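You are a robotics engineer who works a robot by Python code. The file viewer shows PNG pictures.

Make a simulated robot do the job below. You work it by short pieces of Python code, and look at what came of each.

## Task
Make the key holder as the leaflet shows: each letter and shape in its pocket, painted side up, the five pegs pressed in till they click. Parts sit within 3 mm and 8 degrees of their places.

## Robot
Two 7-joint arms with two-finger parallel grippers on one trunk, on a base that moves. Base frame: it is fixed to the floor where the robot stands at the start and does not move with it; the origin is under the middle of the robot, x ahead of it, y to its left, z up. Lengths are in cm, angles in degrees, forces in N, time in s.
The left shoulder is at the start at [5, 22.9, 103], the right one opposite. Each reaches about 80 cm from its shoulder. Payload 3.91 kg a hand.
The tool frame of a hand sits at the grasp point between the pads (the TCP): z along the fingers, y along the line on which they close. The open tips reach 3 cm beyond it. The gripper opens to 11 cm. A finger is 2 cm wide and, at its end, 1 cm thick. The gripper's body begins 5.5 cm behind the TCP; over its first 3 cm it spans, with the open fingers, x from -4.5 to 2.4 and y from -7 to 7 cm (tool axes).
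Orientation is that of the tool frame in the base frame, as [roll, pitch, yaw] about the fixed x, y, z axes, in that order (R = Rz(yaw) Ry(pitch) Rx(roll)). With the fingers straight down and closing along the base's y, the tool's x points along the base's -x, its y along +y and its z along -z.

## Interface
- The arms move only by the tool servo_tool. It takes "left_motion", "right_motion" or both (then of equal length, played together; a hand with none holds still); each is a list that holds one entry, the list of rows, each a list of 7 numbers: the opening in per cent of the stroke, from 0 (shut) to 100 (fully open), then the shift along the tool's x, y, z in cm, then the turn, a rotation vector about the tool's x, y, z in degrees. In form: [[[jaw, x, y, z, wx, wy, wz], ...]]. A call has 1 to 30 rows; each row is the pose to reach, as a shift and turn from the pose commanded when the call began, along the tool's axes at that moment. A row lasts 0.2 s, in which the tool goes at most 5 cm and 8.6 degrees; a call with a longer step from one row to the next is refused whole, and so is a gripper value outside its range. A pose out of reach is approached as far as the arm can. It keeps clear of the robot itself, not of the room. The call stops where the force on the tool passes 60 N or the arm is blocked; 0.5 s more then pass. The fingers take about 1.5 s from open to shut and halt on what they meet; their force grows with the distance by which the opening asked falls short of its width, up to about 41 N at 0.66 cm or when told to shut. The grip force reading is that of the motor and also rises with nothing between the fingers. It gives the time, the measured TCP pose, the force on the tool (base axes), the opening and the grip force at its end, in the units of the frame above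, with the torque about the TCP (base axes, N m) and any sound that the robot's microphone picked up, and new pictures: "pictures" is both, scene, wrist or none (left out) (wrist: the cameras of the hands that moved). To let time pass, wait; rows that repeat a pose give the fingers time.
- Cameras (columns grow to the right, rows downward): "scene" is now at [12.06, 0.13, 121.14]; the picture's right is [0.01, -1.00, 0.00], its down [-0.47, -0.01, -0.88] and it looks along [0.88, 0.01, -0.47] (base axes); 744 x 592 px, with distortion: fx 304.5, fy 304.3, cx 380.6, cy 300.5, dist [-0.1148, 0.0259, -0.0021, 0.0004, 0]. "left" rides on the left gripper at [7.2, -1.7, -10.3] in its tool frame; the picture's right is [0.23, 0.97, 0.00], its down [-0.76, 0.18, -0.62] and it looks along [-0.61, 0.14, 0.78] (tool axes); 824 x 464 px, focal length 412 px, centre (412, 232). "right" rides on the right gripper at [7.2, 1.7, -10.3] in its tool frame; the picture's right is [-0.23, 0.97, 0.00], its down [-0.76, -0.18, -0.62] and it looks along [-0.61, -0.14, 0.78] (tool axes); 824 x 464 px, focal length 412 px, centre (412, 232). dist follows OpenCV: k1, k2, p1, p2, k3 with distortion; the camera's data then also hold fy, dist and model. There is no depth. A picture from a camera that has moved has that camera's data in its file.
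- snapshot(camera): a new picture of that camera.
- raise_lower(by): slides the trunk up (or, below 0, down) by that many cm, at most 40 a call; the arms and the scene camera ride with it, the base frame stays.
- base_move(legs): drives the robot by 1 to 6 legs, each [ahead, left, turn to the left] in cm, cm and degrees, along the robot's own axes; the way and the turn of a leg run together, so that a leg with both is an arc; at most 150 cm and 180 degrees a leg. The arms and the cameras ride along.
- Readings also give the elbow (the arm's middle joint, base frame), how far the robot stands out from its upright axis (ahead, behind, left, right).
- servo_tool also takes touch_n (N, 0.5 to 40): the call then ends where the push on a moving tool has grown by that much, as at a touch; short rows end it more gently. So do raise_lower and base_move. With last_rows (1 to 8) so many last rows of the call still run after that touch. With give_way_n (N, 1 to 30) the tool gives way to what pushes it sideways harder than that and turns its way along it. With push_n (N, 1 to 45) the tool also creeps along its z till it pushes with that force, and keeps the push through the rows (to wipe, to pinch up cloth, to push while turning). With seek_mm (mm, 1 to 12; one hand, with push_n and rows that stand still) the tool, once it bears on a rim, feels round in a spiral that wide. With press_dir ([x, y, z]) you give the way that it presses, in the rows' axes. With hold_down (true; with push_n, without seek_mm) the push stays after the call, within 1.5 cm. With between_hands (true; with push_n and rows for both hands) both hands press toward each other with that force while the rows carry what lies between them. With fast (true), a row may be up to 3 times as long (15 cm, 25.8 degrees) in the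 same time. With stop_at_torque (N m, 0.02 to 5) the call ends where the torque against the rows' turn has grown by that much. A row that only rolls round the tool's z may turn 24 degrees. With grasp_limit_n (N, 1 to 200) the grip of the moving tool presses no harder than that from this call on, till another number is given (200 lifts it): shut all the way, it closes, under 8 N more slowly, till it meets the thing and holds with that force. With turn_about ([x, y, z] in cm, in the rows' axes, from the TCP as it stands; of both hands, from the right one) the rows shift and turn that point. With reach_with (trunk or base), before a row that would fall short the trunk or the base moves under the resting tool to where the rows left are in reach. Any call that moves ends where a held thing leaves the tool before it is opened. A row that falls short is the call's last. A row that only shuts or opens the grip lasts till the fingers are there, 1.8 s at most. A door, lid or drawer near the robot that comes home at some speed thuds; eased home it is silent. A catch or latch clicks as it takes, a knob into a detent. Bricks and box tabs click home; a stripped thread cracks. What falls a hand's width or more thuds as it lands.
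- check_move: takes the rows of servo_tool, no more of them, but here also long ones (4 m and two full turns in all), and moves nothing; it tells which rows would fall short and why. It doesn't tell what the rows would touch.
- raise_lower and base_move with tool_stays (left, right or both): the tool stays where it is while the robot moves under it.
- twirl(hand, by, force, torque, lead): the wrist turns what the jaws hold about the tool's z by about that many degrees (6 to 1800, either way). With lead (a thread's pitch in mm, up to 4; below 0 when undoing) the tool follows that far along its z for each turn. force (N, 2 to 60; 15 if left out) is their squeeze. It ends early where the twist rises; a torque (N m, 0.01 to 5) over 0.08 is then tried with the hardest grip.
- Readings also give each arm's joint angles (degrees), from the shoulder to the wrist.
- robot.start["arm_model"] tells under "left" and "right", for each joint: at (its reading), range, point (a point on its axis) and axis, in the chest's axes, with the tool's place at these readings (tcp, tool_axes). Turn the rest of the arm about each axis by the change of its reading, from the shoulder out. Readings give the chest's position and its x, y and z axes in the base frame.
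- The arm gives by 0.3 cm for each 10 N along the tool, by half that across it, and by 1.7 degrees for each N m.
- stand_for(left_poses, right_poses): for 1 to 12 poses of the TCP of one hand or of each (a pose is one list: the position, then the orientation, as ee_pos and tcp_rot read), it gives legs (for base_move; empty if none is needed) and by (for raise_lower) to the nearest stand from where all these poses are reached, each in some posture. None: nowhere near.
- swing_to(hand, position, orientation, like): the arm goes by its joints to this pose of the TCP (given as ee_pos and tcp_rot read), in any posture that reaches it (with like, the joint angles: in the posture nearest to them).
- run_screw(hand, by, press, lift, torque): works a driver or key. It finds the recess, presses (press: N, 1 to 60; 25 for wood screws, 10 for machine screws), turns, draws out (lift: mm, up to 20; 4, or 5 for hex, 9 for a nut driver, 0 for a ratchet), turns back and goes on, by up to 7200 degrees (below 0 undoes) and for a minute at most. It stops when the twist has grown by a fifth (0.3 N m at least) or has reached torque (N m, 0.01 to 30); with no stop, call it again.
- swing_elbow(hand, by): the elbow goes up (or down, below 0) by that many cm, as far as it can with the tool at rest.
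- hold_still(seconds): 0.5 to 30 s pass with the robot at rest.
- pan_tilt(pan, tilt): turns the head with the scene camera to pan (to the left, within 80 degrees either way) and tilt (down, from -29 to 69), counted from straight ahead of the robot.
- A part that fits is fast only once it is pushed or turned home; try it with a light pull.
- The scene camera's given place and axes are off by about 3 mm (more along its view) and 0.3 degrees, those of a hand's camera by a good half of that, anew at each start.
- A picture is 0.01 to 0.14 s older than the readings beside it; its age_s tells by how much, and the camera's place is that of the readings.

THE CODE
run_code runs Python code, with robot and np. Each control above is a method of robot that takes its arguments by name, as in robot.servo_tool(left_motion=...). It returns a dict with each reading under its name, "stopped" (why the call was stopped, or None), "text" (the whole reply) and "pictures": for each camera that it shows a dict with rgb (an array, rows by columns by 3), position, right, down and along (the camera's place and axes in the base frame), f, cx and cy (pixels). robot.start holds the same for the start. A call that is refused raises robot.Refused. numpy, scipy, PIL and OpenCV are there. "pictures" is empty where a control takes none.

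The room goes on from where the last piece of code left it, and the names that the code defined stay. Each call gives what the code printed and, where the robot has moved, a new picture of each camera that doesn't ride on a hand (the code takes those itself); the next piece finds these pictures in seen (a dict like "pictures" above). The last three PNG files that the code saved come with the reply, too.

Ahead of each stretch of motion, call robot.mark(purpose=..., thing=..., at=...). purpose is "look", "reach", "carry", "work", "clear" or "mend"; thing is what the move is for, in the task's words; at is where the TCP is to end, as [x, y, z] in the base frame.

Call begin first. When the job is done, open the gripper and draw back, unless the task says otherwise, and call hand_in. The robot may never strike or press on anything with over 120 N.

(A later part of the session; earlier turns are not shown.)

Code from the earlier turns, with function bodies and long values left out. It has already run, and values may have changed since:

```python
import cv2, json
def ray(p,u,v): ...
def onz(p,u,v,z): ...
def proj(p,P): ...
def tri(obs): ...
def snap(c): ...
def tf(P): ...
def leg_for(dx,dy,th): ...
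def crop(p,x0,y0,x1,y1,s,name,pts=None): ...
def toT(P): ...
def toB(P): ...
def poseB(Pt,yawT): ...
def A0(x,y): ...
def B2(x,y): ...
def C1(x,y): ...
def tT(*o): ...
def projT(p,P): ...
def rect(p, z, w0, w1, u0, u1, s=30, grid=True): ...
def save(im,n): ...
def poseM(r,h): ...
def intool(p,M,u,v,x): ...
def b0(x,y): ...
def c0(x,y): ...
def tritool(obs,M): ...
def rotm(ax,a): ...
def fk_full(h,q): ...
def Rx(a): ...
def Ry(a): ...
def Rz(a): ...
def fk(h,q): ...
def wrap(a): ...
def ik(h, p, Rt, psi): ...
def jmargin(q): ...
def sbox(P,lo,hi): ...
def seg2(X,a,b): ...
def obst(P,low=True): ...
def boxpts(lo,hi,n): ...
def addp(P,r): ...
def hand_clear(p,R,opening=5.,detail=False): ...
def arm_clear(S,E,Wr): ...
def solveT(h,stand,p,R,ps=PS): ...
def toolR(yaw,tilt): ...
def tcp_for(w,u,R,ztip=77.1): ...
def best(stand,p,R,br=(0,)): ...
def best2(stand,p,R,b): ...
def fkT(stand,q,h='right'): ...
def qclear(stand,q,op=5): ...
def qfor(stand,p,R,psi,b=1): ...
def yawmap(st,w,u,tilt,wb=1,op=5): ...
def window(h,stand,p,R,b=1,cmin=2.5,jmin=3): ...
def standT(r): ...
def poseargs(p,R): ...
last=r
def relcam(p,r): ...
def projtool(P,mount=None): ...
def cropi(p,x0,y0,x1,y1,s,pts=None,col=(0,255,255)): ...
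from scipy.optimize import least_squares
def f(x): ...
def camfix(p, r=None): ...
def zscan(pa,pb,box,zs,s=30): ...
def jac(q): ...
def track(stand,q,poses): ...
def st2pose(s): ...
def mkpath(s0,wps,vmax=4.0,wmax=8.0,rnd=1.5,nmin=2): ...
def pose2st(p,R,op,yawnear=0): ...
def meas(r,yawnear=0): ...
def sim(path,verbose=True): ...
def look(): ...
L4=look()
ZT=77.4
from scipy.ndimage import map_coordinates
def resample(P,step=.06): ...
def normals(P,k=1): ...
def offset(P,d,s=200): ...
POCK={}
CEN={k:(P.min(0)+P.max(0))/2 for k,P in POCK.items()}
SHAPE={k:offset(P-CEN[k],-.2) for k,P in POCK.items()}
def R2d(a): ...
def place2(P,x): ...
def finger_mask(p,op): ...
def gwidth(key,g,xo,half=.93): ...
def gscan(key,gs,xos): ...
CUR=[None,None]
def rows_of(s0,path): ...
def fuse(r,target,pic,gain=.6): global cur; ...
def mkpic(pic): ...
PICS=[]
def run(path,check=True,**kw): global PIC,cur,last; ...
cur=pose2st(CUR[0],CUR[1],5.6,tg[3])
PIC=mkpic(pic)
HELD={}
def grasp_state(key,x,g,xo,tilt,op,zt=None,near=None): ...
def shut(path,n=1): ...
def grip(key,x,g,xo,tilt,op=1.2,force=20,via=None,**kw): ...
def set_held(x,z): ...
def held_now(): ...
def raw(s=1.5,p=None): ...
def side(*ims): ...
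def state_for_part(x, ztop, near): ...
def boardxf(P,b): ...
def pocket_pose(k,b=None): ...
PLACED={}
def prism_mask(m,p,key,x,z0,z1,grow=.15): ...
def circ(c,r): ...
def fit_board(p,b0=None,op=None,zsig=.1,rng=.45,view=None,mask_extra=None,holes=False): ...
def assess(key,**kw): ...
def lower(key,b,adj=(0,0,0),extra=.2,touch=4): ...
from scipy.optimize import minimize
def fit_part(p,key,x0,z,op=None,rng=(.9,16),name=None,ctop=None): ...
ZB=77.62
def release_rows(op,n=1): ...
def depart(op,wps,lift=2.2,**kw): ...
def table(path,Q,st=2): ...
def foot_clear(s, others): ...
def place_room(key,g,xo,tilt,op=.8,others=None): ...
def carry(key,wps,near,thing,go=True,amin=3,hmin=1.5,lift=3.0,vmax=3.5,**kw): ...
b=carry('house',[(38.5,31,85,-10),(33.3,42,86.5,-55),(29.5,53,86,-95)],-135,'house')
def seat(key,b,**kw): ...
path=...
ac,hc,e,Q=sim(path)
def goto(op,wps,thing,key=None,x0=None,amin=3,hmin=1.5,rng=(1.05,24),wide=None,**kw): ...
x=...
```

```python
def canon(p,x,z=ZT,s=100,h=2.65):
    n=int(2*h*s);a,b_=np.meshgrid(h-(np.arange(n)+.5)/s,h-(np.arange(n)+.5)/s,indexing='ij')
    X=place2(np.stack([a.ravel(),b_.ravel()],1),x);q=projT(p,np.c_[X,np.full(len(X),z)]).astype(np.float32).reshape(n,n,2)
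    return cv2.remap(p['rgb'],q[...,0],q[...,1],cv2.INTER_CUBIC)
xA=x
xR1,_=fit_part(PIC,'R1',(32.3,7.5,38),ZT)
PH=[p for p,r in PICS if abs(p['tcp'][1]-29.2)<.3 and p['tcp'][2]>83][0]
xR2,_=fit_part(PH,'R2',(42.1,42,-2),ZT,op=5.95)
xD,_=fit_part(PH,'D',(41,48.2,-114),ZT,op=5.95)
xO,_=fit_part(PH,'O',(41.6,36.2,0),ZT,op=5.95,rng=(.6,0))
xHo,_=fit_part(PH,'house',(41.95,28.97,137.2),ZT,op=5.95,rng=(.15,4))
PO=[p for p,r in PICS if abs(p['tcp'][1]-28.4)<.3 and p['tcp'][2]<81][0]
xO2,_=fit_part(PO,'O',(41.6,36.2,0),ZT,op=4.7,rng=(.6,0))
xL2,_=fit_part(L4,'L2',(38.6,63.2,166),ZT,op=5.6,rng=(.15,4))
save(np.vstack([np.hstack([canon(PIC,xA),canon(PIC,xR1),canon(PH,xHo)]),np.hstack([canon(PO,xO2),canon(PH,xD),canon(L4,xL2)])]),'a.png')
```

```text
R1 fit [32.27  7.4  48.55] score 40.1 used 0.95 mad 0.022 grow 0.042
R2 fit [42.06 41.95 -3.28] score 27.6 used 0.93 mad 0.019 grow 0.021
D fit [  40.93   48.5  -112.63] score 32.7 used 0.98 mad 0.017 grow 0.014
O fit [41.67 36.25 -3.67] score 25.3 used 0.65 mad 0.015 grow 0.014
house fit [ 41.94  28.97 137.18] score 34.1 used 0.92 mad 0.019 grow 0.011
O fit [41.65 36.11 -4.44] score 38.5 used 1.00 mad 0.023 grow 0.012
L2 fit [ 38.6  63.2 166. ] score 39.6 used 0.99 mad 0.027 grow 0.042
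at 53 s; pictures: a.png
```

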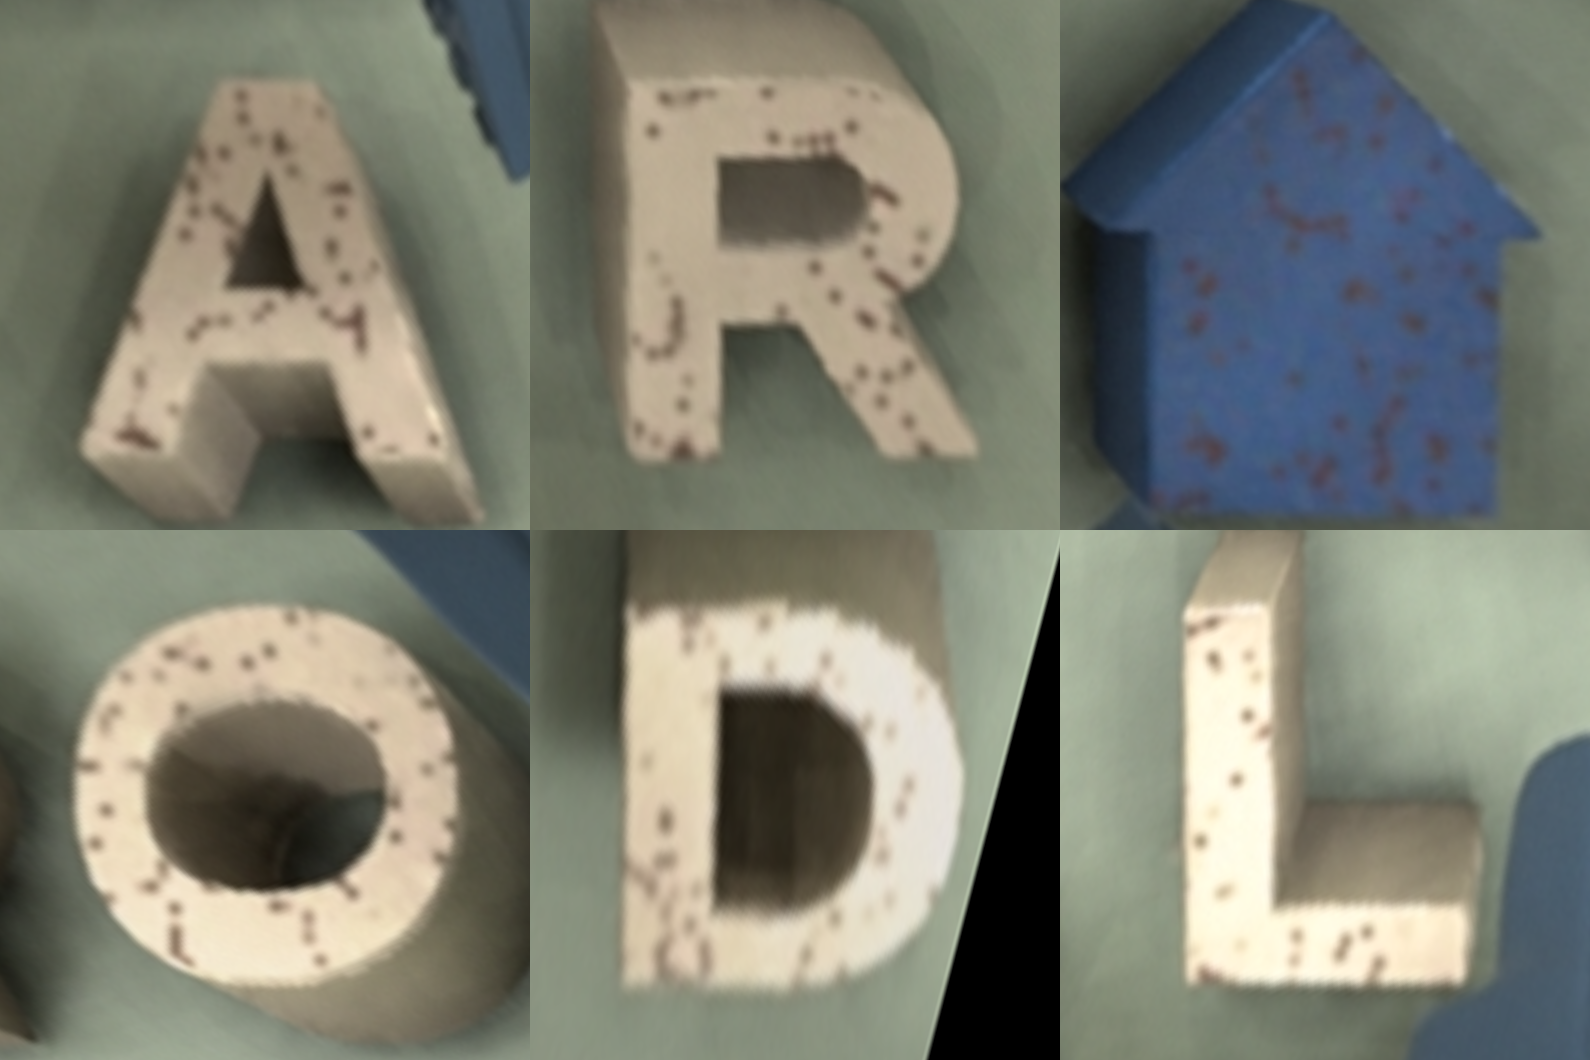

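```python
from scipy.spatial import cKDTree
def pxpoly(pts): P=np.array([[-y,-x] for x,y in pts])/100;return resample(P-(P.min(0)+P.max(0))/2,.05)
EX={'A':pxpoly([(-50,0),(50,0),(182,372),(93,372),(60,284),(-60,284),(-93,372),(-182,372)]),
'R':pxpoly([(100,82),(290,82),(325,84),(352,90),(378,101),(398,117),(416,143),(425,170),(428,195),(426,222),(418,248),(400,276),(372,295),(449,456),(357,456),(267,325),(188,325),(188,456),(100,456)]),
'L':pxpoly([(127,77),(211,77),(211,375),(405,375),(405,451),(127,451)]),
'house':pxpoly([(0,0),(212,220),(174,220),(174,500),(-174,500),(-174,220),(-212,220)]),
'S':resample(np.array([[(2.38 if i%2==0 else 1.26)*np.cos(np.radians(36*i)),(2.38 if i%2==0 else 1.26)*np.sin(np.radians(36*i))] for i in range(10)]),.05)}
POCK_L2={k:P.copy() for k,P in POCK.items()}
def adopt(k,P):
    O=offset(P,.2);T=cKDTree(resample(O,.01));Q=POCK_L2[k]
    s=least_squares(lambda c:T.query(Q-c)[0],CEN[k],loss='soft_l1',f_scale=.04,diff_step=1e-4,x_scale=.1)
    s=minimize(lambda c:np.minimum(T.query(Q-c)[0],.12).__pow__(2).mean(),CEN[k],method='Nelder-Mead',options=dict(initial_simplex=CEN[k]+np.array([[0,0],[.1,0],[0,.1]])))
    print(k,(s.x-CEN[k]).round(3),'rms %.3f'%np.sqrt(s.fun));CEN[k]=s.x;SHAPE[k]=P;POCK[k]=offset(P,.19)+s.x
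CEN['SL']=CEN['SL']-[.22,0];CEN['SR']=CEN['SR']-[.22,0]
for k,e in [('A1','A'),('A2','A'),('R1','R'),('R2','R'),('L1','L'),('L2','L'),('house','house'),('SL','S'),('SR','S')]: adopt(k,EX[e])
print({k:v.round(2).tolist() for k,v in CEN.items()})
xA,im0=fit_part(PIC,'A1',xA,ZT,rng=(.3,8))
gscan('A1',range(14,28,2),[-.9]);w_=gwidth('A1',19.5,-.9);print(np.round([w_[0],w_[1],w_[2].min(),w_[2].max(),w_[3].min(),w_[3].max()],2))
place_room('A1',19.5,-.9,10)
im=grip('A1',xA,19.5,-.9,10,op=1.2)
save(side(im0,im),'a.png')
```

```text
A1 [ 0.011 -0.041] rms 0.041
A2 [0.004 0.003] rms 0.040
R1 [-0.01  -0.086] rms 0.056
R2 [-0.009 -0.049] rms 0.049
L1 [ 0.008 -0.045] rms 0.055
L2 [-0.    -0.016] rms 0.045
house [0.057 0.008] rms 0.037
SL [-0.026 -0.057] rms 0.036
SR [0.    0.002] rms 0.029
{'HL': [20.39, 83.35], 'L1': [20.35, 76.21], 'A1': [20.36, 71.75], 'R1': [20.37, 66.95], 'house': [20.38, 59.45], 'HR': [20.41, 53.97], 'D': [14.11, 83.69], 'O': [14.15, 78.9], 'C': [14.16, 74.03], 'E': [14.16, 69.46], 'L2': [14.19, 62.86], 'A2': [14.19, 58.39], 'R2': [14.19, 53.61], 'SL': [7.32, 83.8], 'SR': [7.38, 53.45]}
A1 fit [ 26.49  14.25 177.5 ] score 25.9 used 0.91 mad 0.024 grow 0.020
xo -0.9 14:3.48 16:3.46 18:3.44 20:3.43 22:3.47 24:3.51 26:3.54
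[ 3.42  0.62 -1.16 -1.1  -1.83  0.01]
at pocket A1 [19.3 72.  78.  19.5 10.   4.2] fingers {} hand 18.3 pegs
target [  27.53   13.93   76.72 -163.     10.      4.62] width 3.42
rows 5 arm clear 3.3@4 hand clear 2.8@4 prop err 0.01 jm 33 q [  81.   52. -114.   78.  103.  -59.  -97.] elbow [ 21.3  38.7 114. ]
t 55.5 at [  27.59   13.88   76.76 -162.94    9.94] d [ 0.09 -0.07  0.05  0.06 -0.06] open 3.4 grip 18.6 F [ 0.9  0.2 -0.7] q [81, 51, -114, 77, 103, -59, -97] elb [ 21.2  38.7 114.2] ["left joints allow a turn about the tool's z of: [70.0, -270.0]"]
A1 fit [  26.48   14.19 -183.05] score 16.8 used 0.47 mad 0.011 grow 0.002
at 56 s; pictures: scene, a.png
```

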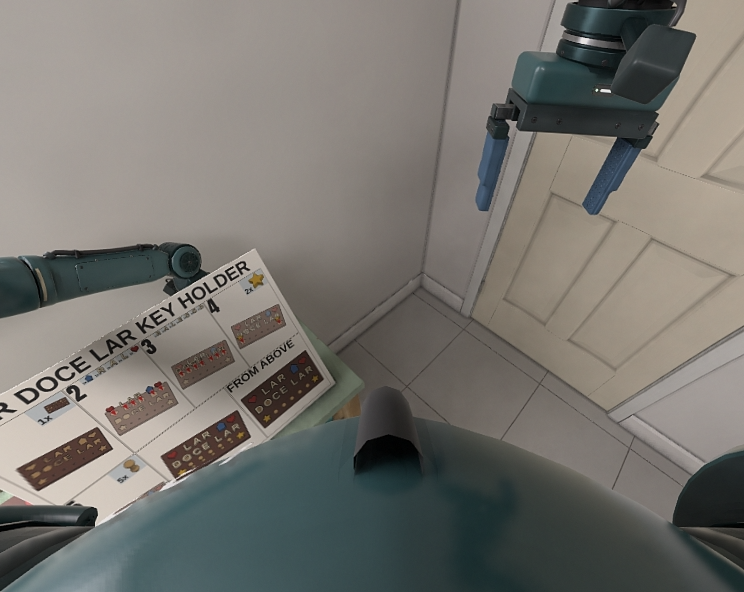

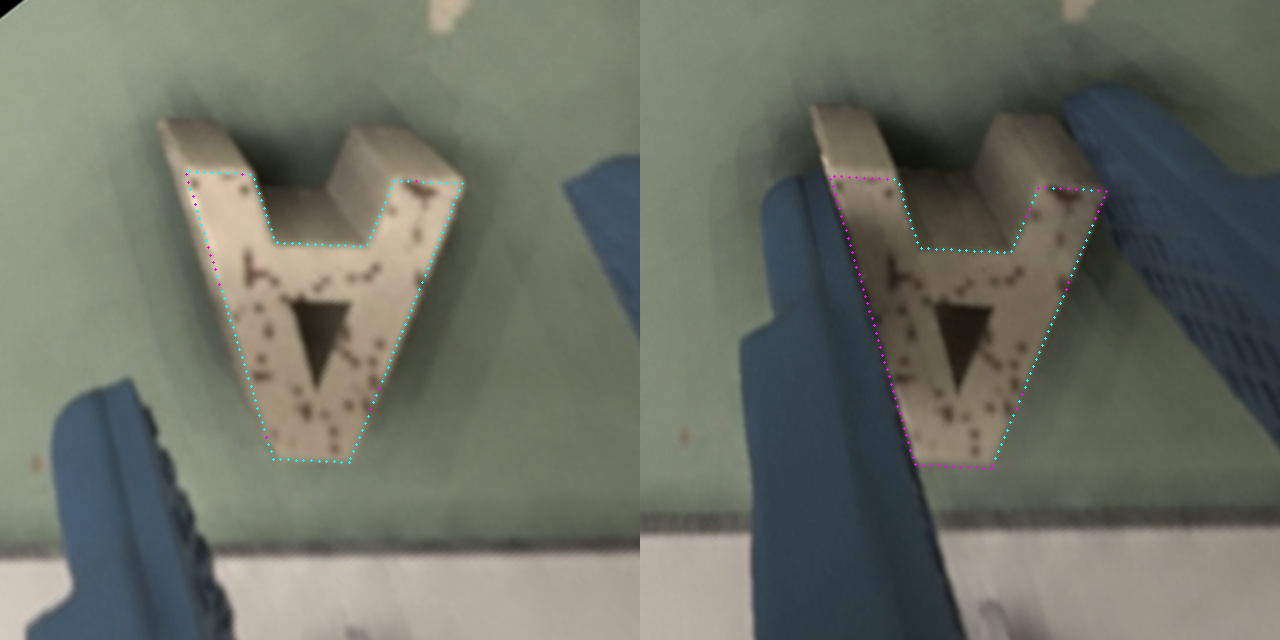

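```python
b=carry('A1',[(30,21,85,-148),(31,36,86.3,-115),(31.5,49,86.3,-85),(27,62,84.5,-40)],19,'letter A',vmax=4)
```

```text
rows 26 arm clear 4.2@0 hand clear 2.9@4 pegs err 0.02 jm 7 q [  92.  140. -121.   92.   84.  -51.   20.] elbow [-10.3  67.7 116.6]
t 61.1 at [19.2  72.   79.98 20.04  9.92] d [-0.06 -0.02 -0.16 -0.03 -0.02] open 3.39 grip 18.8 F [ 1.1  0.3 -0.3] q [88, 138, -121, 92, 86, -48, 20] elb [ -9.6  67.4 117.8] ["left joints allow a turn about the tool's z of: [190.0, -150.0]"]
A1 fit [20.29 71.74 -0.04] score 18.9 used 0.59 mad 0.011 grow 0.009
moved in hand [-0.04 -0.01  0.03]
board [ 0.066  0.194  0.    77.609] grow -0.028 n 655 of 673 mad 0.020
to go [0.14 0.2  0.04] bottom above board 1.52
at 61 s; pictures: scene, a.png
```

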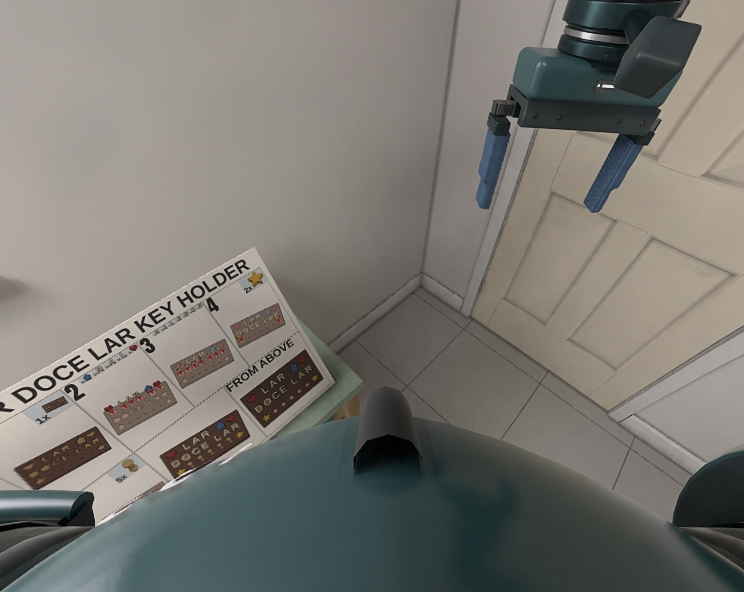

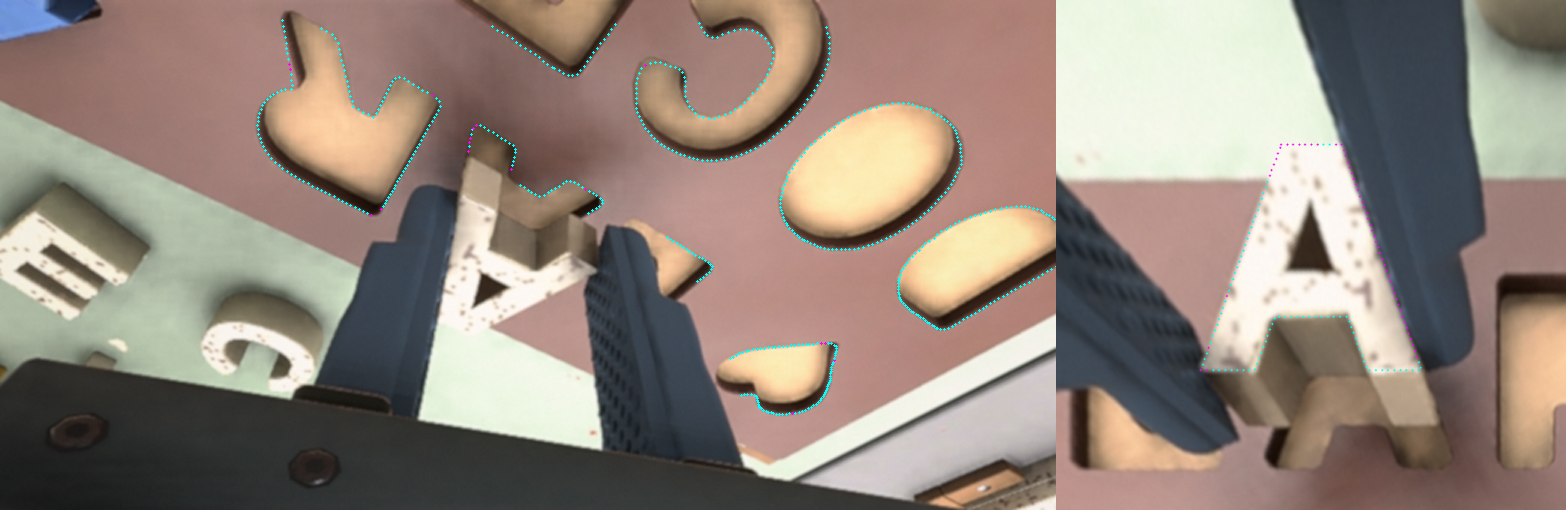

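```python
seat('A1',b)
place_room('R1',-90,-1.1,0,others=list(PLACED)+['A1'])
```

```text
t 63.0 at [19.27 72.21 77.93 20.05  9.85] d [-0.13  0.03  0.23 -0.03 -0.07] open 3.39 grip 18.3 F [-0.5  0.2  2.5] q [91, 137, -125, 89, 86, -46, 20] elb [ -8.8  67.7 116.7] ["left joints allow a turn about the tool's z of: [190.0, -150.0]"]
bottom below the board top: 0.53 xy off [-0.08  0.01 -0.03]
A1 fit [20.34 71.96  0.03] score 24.2 used 0.70 mad 0.006 grow 0.004
moved in hand [-0.01  0.01  0.05]
board [ 0.017  0.145  0.012 77.529] grow -0.026 n 611 of 625 mad 0.020
to go [ 0.04 -0.07 -0.01] bottom above board -0.45
at pocket R1 [ 20.4  68.1  77.8 -90.    0.    4.5] fingers {'A1': 0.97} hand 13.9 pegs
at 63 s; pictures: scene, a.png
```

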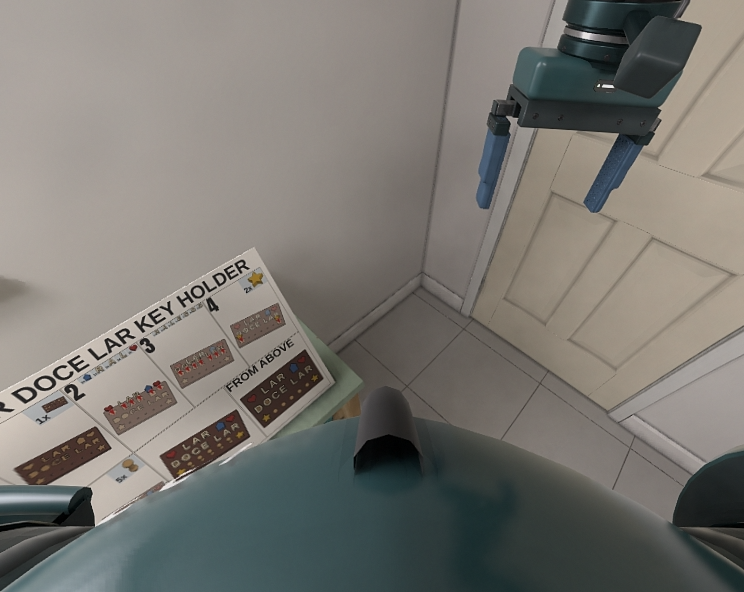

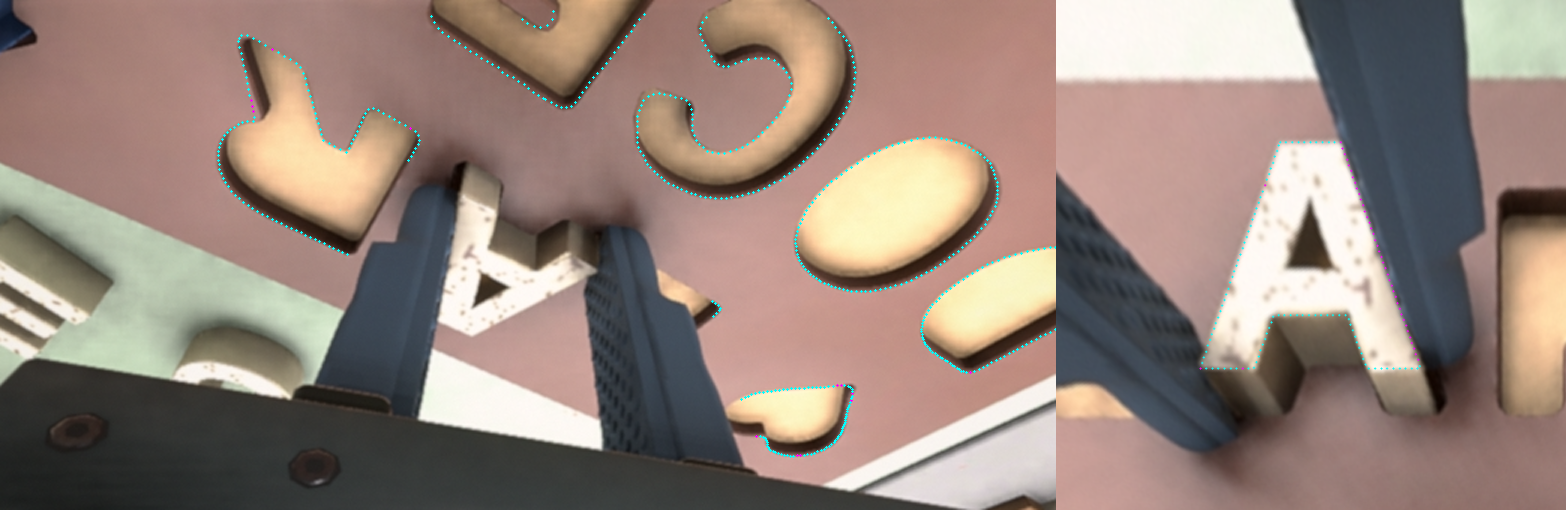

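```python
x=goto(4.3,[(24,67,83.5,3,6,4.6),(32.5,55,86.3,-30,2,5),(33.3,42,86.5,-41.5,2,5),(33.5,24,86,-41.5,0,5),(32,11,83.5,-41.5,0,5),(31.4,8.3,80.6,-41.5,0,5)],'letter R','R1',xR1,rng=(.45,8),vmax=4)
```

```text
rows 22 arm clear 4.2@21 hand clear 3.2@11 sill err 0.02 jm 10 q [  80.   44. -103.   71.   90.  -69.   31.] elbow [ 21.2  34.4 113.5]
t 67.9 at [ 31.81   8.33  80.04 -41.31  -0.11] d [ 0.41  0.03 -0.56  0.19 -0.11] open 4.98 grip 0.0 F [ 0.4 -0.2  0.3] q [79, 43, -104, 69, 90, -68, 30] elb [ 21.3  34.1 113.3] ["left joints allow a turn about the tool's z of: [200.0, -140.0]"]
R1 fit [32.56  7.35 49.36] score 32.5 used 0.96 mad 0.018 grow 0.002
at 68 s; pictures: scene, a.png
```

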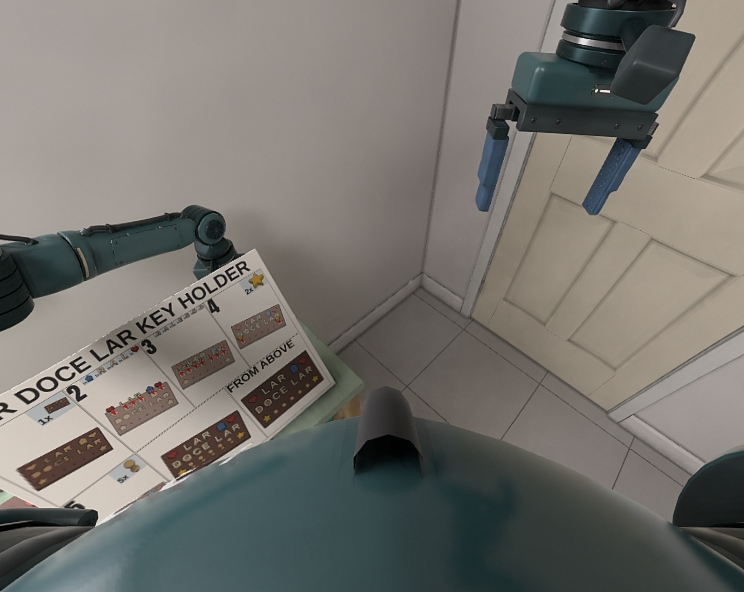

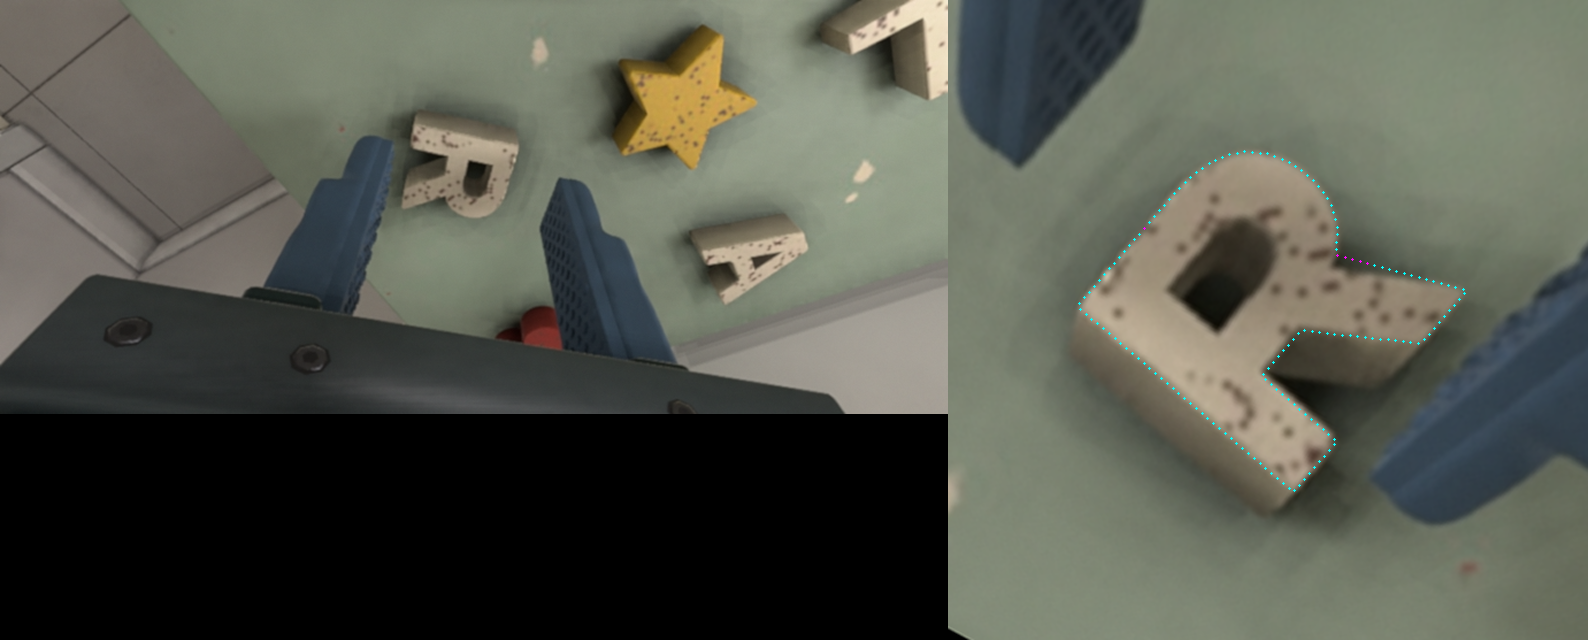

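```python
xS1,_=fit_part(PIC,'SL',(33.6,15.3,-5),ZT,rng=(.9,32))
xA2,_=fit_part(PIC,'A2',(41.9,16.6,88),ZT)
im=grip('R1',x,-90,-1.1,0,op=1.3);save(im,'b.png')
assert abs(last['left_grip_width']-HELD['width'])<.3
b=carry('R1',[(33,15,85,-48),(33,30,86.3,-58),(32.5,46,86.3,-70),(28,58,84.5,-80)],-90,'letter R',vmax=4,amin=2)
```

```text
SL fit [33.91 15.3  -4.65] score 40.6 used 1.00 mad 0.019 grow -0.001
A2 fit [41.81 16.61 95.48] score 41.6 used 1.00 mad 0.017 grow -0.003
target [ 31.72   8.06  76.55 -40.64   0.     5.04] width 3.74
rows 4 arm clear 2.1@3 hand clear 4.4@3 prop err 0.01 jm 43 q [  75.   40. -104.   64.   90.  -64.   29.] elbow [ 20.6  32.8 111.6]
t 69.8 at [ 31.63   8.14  76.72 -40.54  -0.18] d [-0.14  0.12  0.29  0.1  -0.18] open 3.67 grip 19.1 F [-0.2  0.3 -0.4] q [75, 41, -103, 65, 89, -65, 30] elb [ 20.4  33.1 111.8] ["left joints allow a turn about the tool's z of: [200.0, -140.0]"]
R1 fit [32.42  7.5  54.51] score 13.4 used 0.48 mad 0.029 grow -0.041
rows 19 arm clear 3.1@0 hand clear 2.8@12 pegs err 0.02 jm 18 q [  86.  129. -121.   89.   93.  -56.  -91.] elbow [ -4.7  67.4 118.6]
t 74.0 at [ 20.47  67.92  80.1  -95.14  -0.17] d [ 0.06 -0.1   0.09 -0.05  0.02] open 3.67 grip 18.8 F [ 0.2 -0.6 -0.8] q [88, 130, -121, 90, 91, -58, -91] elb [ -5.3  67.8 117.8] ["left joints allow a turn about the tool's z of: [80.0, -260.0]"]
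R1 fit [20.34 66.7  -5.95] score 13.2 used 0.71 mad 0.022 grow 0.018
moved in hand [-0.06 -0.21 -5.86]
board [-0.09   0.073 -0.112 77.56 ] grow -0.037 n 293 of 299 mad 0.030
to go [-0.07  0.31  5.84] bottom above board 1.71
at 74 s; pictures: scene, b.png, a.png
```

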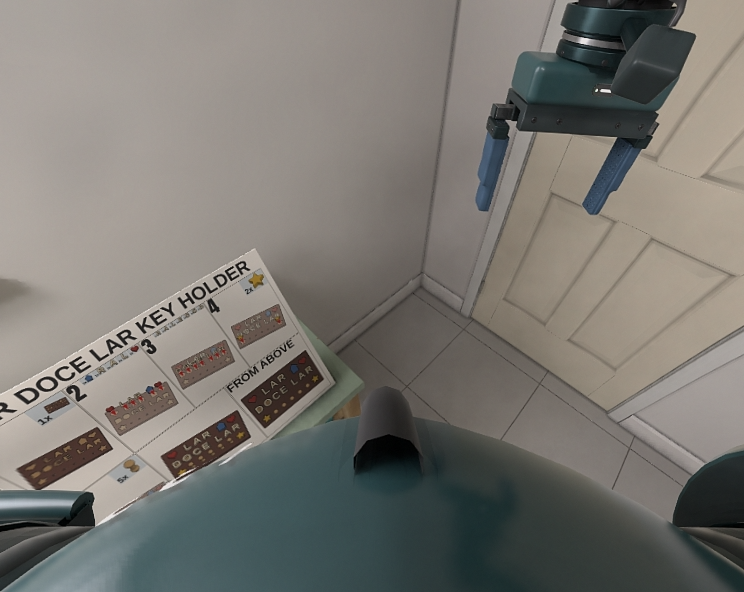

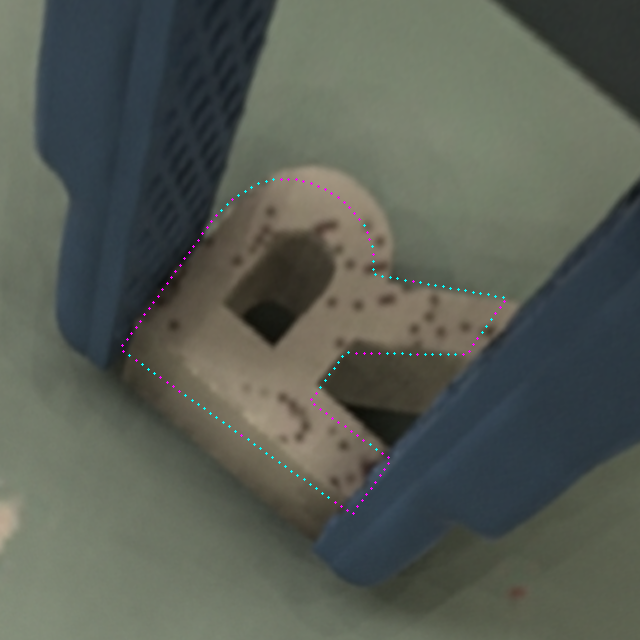

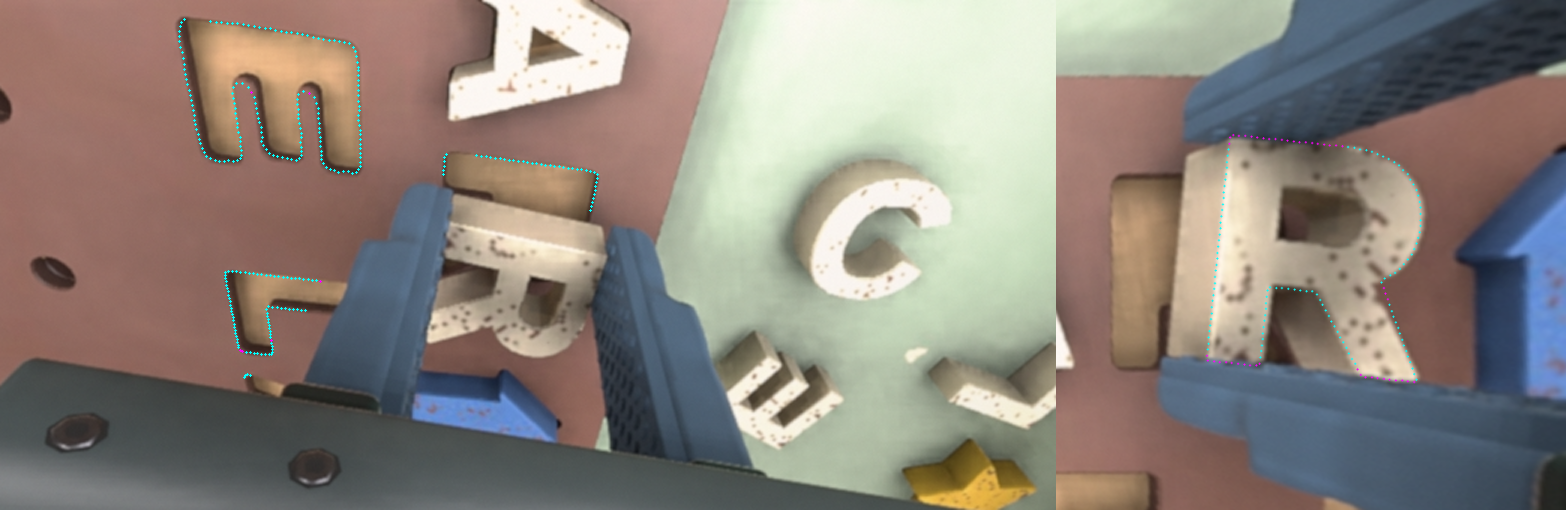

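```python
SAG=[0.]
def seat(key,b,**kw):
    r=lower(key,b,**kw)
    try: b2=assess(key,b0=b,zsig=.15)
    except Exception as e: print('assess failed',e)
    if not r['stopped']:
        fz=max(0,r['left_ft_force'][2]);CUR[0]=CUR[0]-[0,0,min(.25,.1+.03*fz)]
x_,z_=held_now();set_held(x_+[0,0,.35],z_)
seat('R1',b)
```

```text
STOPPED: stopped in row 10 (left hand): the force on the tool changed by as much as was asked; the commanded pose now lies on the row's line, as far along as the tool got
t 76.8 at [ 20.3   68.41  78.   -89.76  -0.31] d [ 0.03  0.17  0.28 -0.11 -0.14] open 3.67 grip 18.6 F [1.1 0.1 0.8] q [90, 129, -125, 87, 91, -55, -87] elb [ -4.5  67.1 117. ] ["left joints allow a turn about the tool's z of: [80.0, -260.0]", "stopped in row 10 (left hand): the force on the tool changed by as much as was asked; the commanded pose now lies on the row's line, as far along as the tool got"]
bottom below the board top: 0.39 xy off [ 0.03  0.17 -0.11]
R1 fit [20.34 67.44  6.26] score 16.1 used 0.46 mad 0.039 grow -0.026
moved in hand [0.05 0.26 6.48]
board [-0.101  0.021 -0.093 77.49 ] grow -0.028 n 235 of 244 mad 0.026
to go [-0.08 -0.48 -6.35] bottom above board -0.32
at 77 s; pictures: scene, a.png
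```

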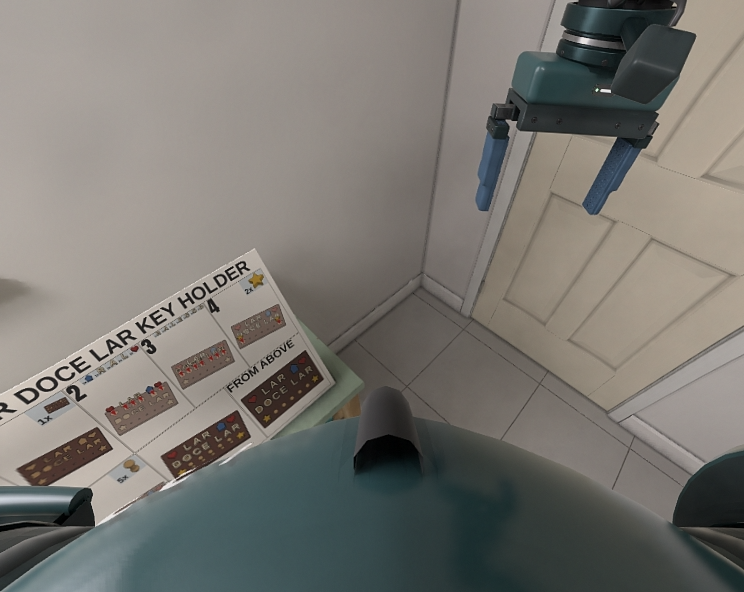

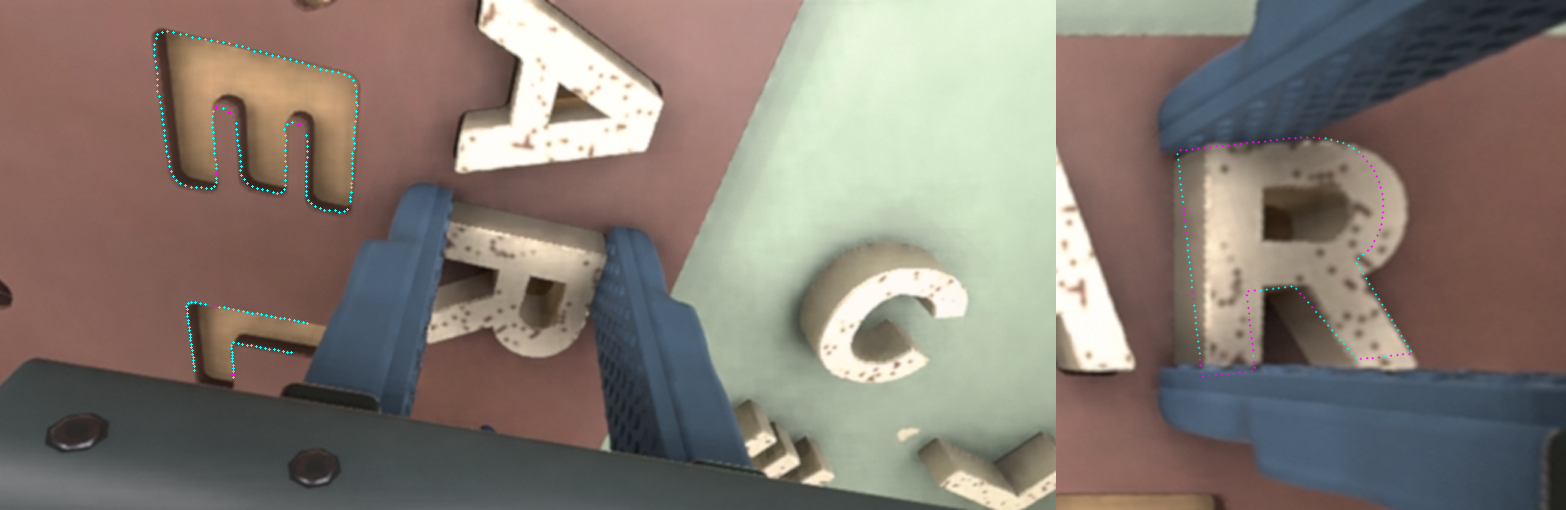

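```python
def pxhole(pts,outer):
    P=np.array([[-y,-x] for x,y in pts])/100;O=np.array([[-y,-x] for x,y in outer])/100;return resample(P-(O.min(0)+O.max(0))/2,.05)
tt=np.linspace(0,2*np.pi,60,endpoint=False)
HOLE={'A':pxhole([(0,95),(38,209),(-38,209)],[(-182,0),(182,372)]),
'R':pxhole([(189,158),(295,158),(320,164),(334,180),(338,200),(333,222),(318,238),(292,244),(189,244)],[(100,82),(449,456)]),
'D':pxhole([(188,160),(270,160),(305,172),(330,202),(342,240),(343,280),(333,325),(310,360),(275,378),(240,380),(188,380)],[(95,80),(432,458)]),
'O':resample(np.c_[1.2*np.cos(tt),.95*np.sin(tt)],.05)}
def fit_part(p,key,x0,z,op=None,rng=(.9,16),name=None,prior=None):
    P=SHAPE[key];N=normals(P,2);x0=np.array(x0,float)
    if key[0] in HOLE: H=HOLE[key[0]];P=np.vstack([P,H]);N=np.vstack([N,-normals(H,2)])
    if prior is None and rng[0]<=.3: prior=(.15,2.0)
    s=60;h=4.2;box=(x0[0]-h,x0[0]+h,x0[1]-h,x0[1]+h)
    im=rect(p,z,*box,s,False);op=last['left_grip_width'] if op is None else op
    fm=finger_mask(p,op);q=dict(p);q['rgb']=(1-fm).astype(np.float32);vis=rect(q,z,*box,s,False)>.9
    blue=(im[...,2].astype(int)>im[...,0]*1.2+3)&(im[...,2].astype(int)>im[...,1]*1.05)
    if key!='house': vis=~cv2.dilate(((blue&~cv2.erode(vis.astype(np.uint8),np.ones((25,25),np.uint8)).astype(bool))|(im.sum(2)==0)).astype(np.uint8),np.ones((7,7),np.uint8)).astype(bool)
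    lg=lambda I:np.log(I.astype(np.float32)+12)*120
    med=lg(cv2.medianBlur(im,9))
    def px(X): return np.stack([(box[1]-X[...,0])*s-.5,(box[3]-X[...,1])*s-.5])
    def samp(I,X): return map_coordinates(I,px(X),order=1,mode='nearest')
    def samp3(X): return np.stack([samp(med[...,c],X) for c in range(3)],-1)
    visf=vis.astype(np.float32);Pin=P-.08*N;Pout=P+.08*N;Pin2=P-.2*N
    def score(x,st=2):
        a=place2(Pin[::st],x);b=place2(Pout[::st],x);A=samp3(a);B=samp3(b);A2=samp3(place2(Pin2[::st],x));v=(samp(visf,a)>.9)&(samp(visf,b)>.9)
        if v.sum()<10: return -1e3
        c=np.median(A[v],0);ch=lambda I:I-I.mean(-1,keepdims=True)
        if key[0] in 'LARDOCE' and key!='HR' and c[0]<c[1]: return -1e3
        good=np.exp(-(np.linalg.norm(ch(A)-ch(c),axis=1)/14)**2)*np.clip(1+(A.mean(1)-c.mean()+35)/30,0,1)
        sc=((np.minimum(np.linalg.norm(A-B,axis=1),40)*good-.4*np.minimum(np.linalg.norm(A-A2,axis=1),40))*v).sum()/len(v)
        if prior: sc-=.5*(((x[0]-x0[0])**2+(x[1]-x0[1])**2)/prior[0]**2+((x[2]-x0[2])/prior[1])**2)
        return sc
    stp=.15 if rng[0]>.3 else .1
    best=[(score(x,4),x) for x in [(x0[0]+dw,x0[1]+du,x0[2]+da) for dw in np.arange(-rng[0],rng[0]+.01,stp) for du in np.arange(-rng[0],rng[0]+.01,stp) for da in np.arange(-rng[1],rng[1]+.01,4)]]
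    best.sort(key=lambda t:-t[0])
    rs=[minimize(lambda x:-score(x,1),b[1],method='Nelder-Mead',options=dict(initial_simplex=np.array(b[1])+np.vstack([[0,0,0],np.diag([.08,.08,2])]),xatol=.005,fatol=.01)) for b in best[:6]]
    x=min(rs,key=lambda r:r.fun).x;sc=score(x,1)
    sm=cv2.GaussianBlur(lg(cv2.medianBlur(im,5)),(0,0),1.2);ts=np.arange(-.12,.121,.01)
    for it in range(3):
        X=place2(P,x);Nn=N@R2d(x[2]).T;G=X[:,None]+ts[None,:,None]*Nn[:,None]
        I=np.exp(np.stack([samp(sm[...,c],G) for c in range(3)],-1)/120);v=(samp(visf,G)>.9).all(1)
        g=np.gradient(np.linalg.norm(I-I[:,:2].mean(1)[:,None],axis=2),axis=1)/I[:,0].mean(1)[:,None]*150;i=g.argmax(1);gm=np.maximum(g.max(1),0);ok=v&(gm>1.0)&(i>0)&(i<len(ts)-1)
        d=ts[i];r_=X-x[:2];J=np.c_[Nn,np.radians(1)*(r_[:,0]*Nn[:,1]-r_[:,1]*Nn[:,0]),np.ones(len(X))]
        wt=np.sqrt(np.minimum(gm,4))*ok;dx=np.zeros(4)
        for _ in range(6):
            ww=wt/np.sqrt(1+((d-J@dx)/.03)**2);dx=np.linalg.lstsq(np.vstack([J*ww[:,None],np.diag([.5,.5,.02,5])]),np.r_[d*ww,0,0,0,.05],rcond=None)[0]
        x=x+dx[:3]
    print(key,'fit',x.round(2),'score %.1f used %.2f mad %.3f grow %.3f'%(sc,ok.mean(),np.median(abs(d-J@dx)[ok]),dx[3]))
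    out=cv2.resize(im,(640,640),interpolation=cv2.INTER_CUBIC);k=640/im.shape[0]
    for X,o_ in zip(place2(P,x)[::2],ok[::2]):
        a=(px(X)+.5)*k-.5;cv2.circle(out,(int(round(a[1])),int(round(a[0]))),1,(0,255,255) if o_ else (255,0,255),-1)
    if name: save(out,name)
    return x,out
xa,i1=fit_part(PIC,'R1',(20.29,67.18,-.2),held_now()[1],rng=(.3,8))
pg=PICS[-3][0];xb,i2=fit_part(pg,'R1',(32.47,7.42,49.46),ZT,rng=(.3,8),op=3.67)
pr=PICS[-4][0];xc,i3=fit_part(pr,'R1',(32.3,7.5,40),ZT,op=4.98)
xL1,i4=fit_part(pr,'L1',(35.2,22,5),ZT,op=4.98)
save(np.vstack([np.hstack([i1,i2]),np.hstack([i3,i4])]),'a.png')
```

```text
R1 fit [20.3  67.16 -0.59] score 26.4 used 0.80 mad 0.025 grow 0.004
R1 fit [32.59  7.3  48.87] score 23.0 used 0.80 mad 0.032 grow -0.020
R1 fit [32.56  7.35 49.17] score 33.0 used 1.00 mad 0.025 grow -0.005
L1 fit [35.61 21.78  5.65] score 20.3 used 0.58 mad 0.010 grow -0.020
at 77 s; pictures: a.png
```

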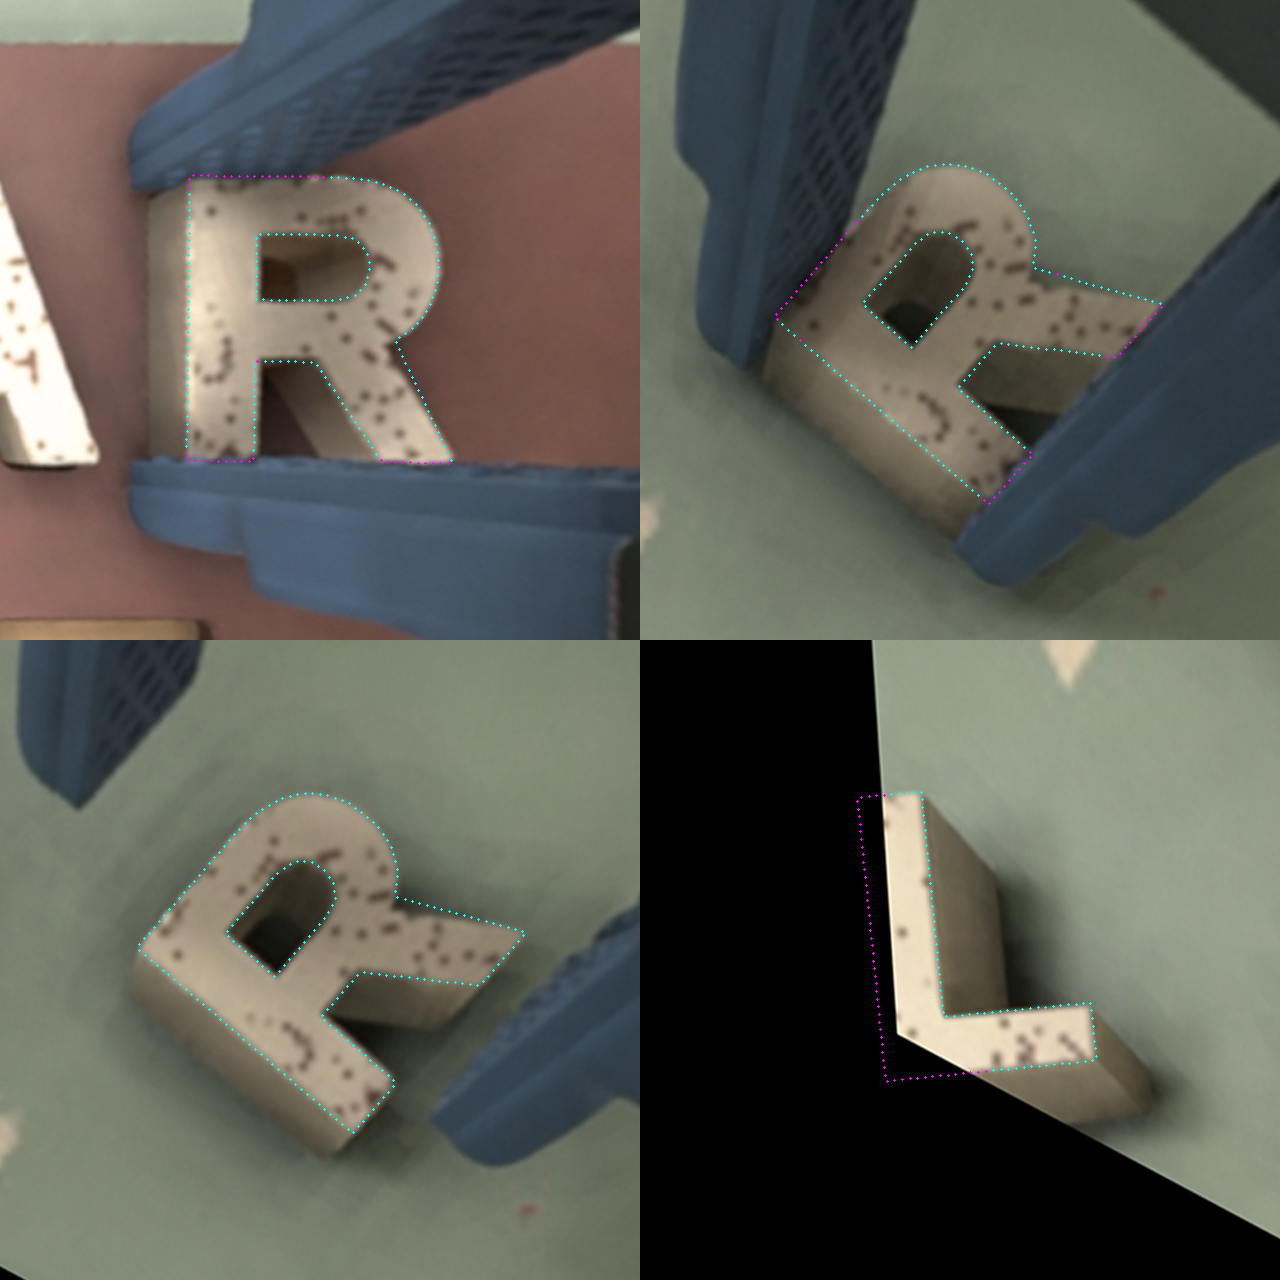

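```python
s,_=grasp_state('L1',xL1,0,.3,0,1.4,near=0);print(s)
x=goto(4.5,[(24,64,83.5,-78,0,4.5),(32,53,86.3,-52,0,3.5),(33.5,41,86.5,-30,0,2.4),(35.3,28,85.5,-5,0,2.4),(s[0]-.2,s[1]+.3,80.4,s[3],0,2.4)],'letter L','L1',xL1,rng=(.45,8),vmax=4)
```

```text
[35.81  22.771 76.55   5.648  0.     2.24 ]
rows 17 arm clear 5.5@16 hand clear 1.3@14 pegs err 0.02 jm 18 q [  81.   64. -107.   79.   91.  -65.   65.] elbow [ 20.2  45.5 115.3]
0 [ 20.3  68.4  78.  -89.8  -0.3   4.5] [  90.  129. -125.   87.   92.  -55.  -87.] elb [ -4.  67. 117.] arm 16.9 hand 14.2 pegs
2 [ 22.2  66.2  81.9 -83.8  -0.2   4.5] [  86.  128. -117.   91.   92.  -61.  -77.] elb [ -4.  67. 119.] arm 15.3 hand 13.8 pegs
4 [ 26.5  60.6  84.4 -70.   -0.    4.2] [  85.  121. -110.   93.   91.  -65.  -53.] elb [ -0.  66. 119.] arm 11.6 hand 9.5 pegs
6 [ 30.8  54.6  85.9 -55.9   0.    3.6] [  86.  112. -107.   92.   91.  -69.  -31.] elb [  4.  65. 118.] arm 9.4 hand 3.8 pegs
8 [ 32.7  47.5  86.4 -41.9   0.    3. ] [  86.  103. -105.   94.   90.  -71.   -7.] elb [  8.  62. 118.] arm 7.3 hand 3.5 sill
10 [ 33.6  40.   86.4 -28.1   0.    2.4] [  87.   94. -105.   95.   89.  -72.   17.] elb [ 12.  59. 118.] arm 6.5 hand 3.1 sill
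12 [ 34.7  32.6  85.9 -13.9   0.    2.4] [  87.   83. -105.   91.   89.  -71.   40.] elb [ 16.  54. 117.] arm 6.8 hand 3.3 pegs
14 [35.4 25.9 83.3 -0.4  0.   2.4] [  84.   71. -106.   84.   90.  -68.   58.] elb [ 19.  49. 116.] arm 6.5 hand 1.3 pegs
16 [35.6 23.1 80.4  5.6  0.   2.4] [  81.   64. -107.   79.   91.  -65.   65.] elb [ 20.  45. 115.] arm 5.5 hand 2.6 pegs
16 [35.6 23.1 80.4  5.6  0.   2.4] [  81.   64. -107.   79.   91.  -65.   65.] elb [ 20.  45. 115.] arm 5.5 hand 2.6 pegs
NOT RUN
at 77 s; pictures: none, as the robot has not moved
```

```python
x=goto(4.5,[(24,64,83.5,-78,0,4.5),(32,53,86.3,-52,0,3.5),(33.5,41,86.5,-30,0,2.4),(35.5,25.5,86,-3,0,2.4),(s[0]-.1,s[1]+.1,80.4,s[3],0,2.4)],'letter L','L1',xL1,rng=(.45,8),vmax=4)
```

```text
rows 17 arm clear 5.5@16 hand clear 2.0@14 pegs err 0.02 jm 18 q [  80.   64. -106.   78.   91.  -65.   65.] elbow [ 20.3  45.3 115.2]
t 80.8 at [35.73 22.83 80.37  5.78  0.02] d [ 0.03 -0.08 -0.05  0.13  0.02] open 2.34 grip 0.0 F [ 0.4 -0.3 -0.8] q [79, 64, -105, 78, 90, -65, 65] elb [ 20.2  45.1 115.1] ["left joints allow a turn about the tool's z of: [230.0, -100.0]"]
L1 fit [35.51 22.05  5.65] score 35.4 used 0.97 mad 0.018 grow 0.008
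at 81 s; pictures: scene, a.png
```

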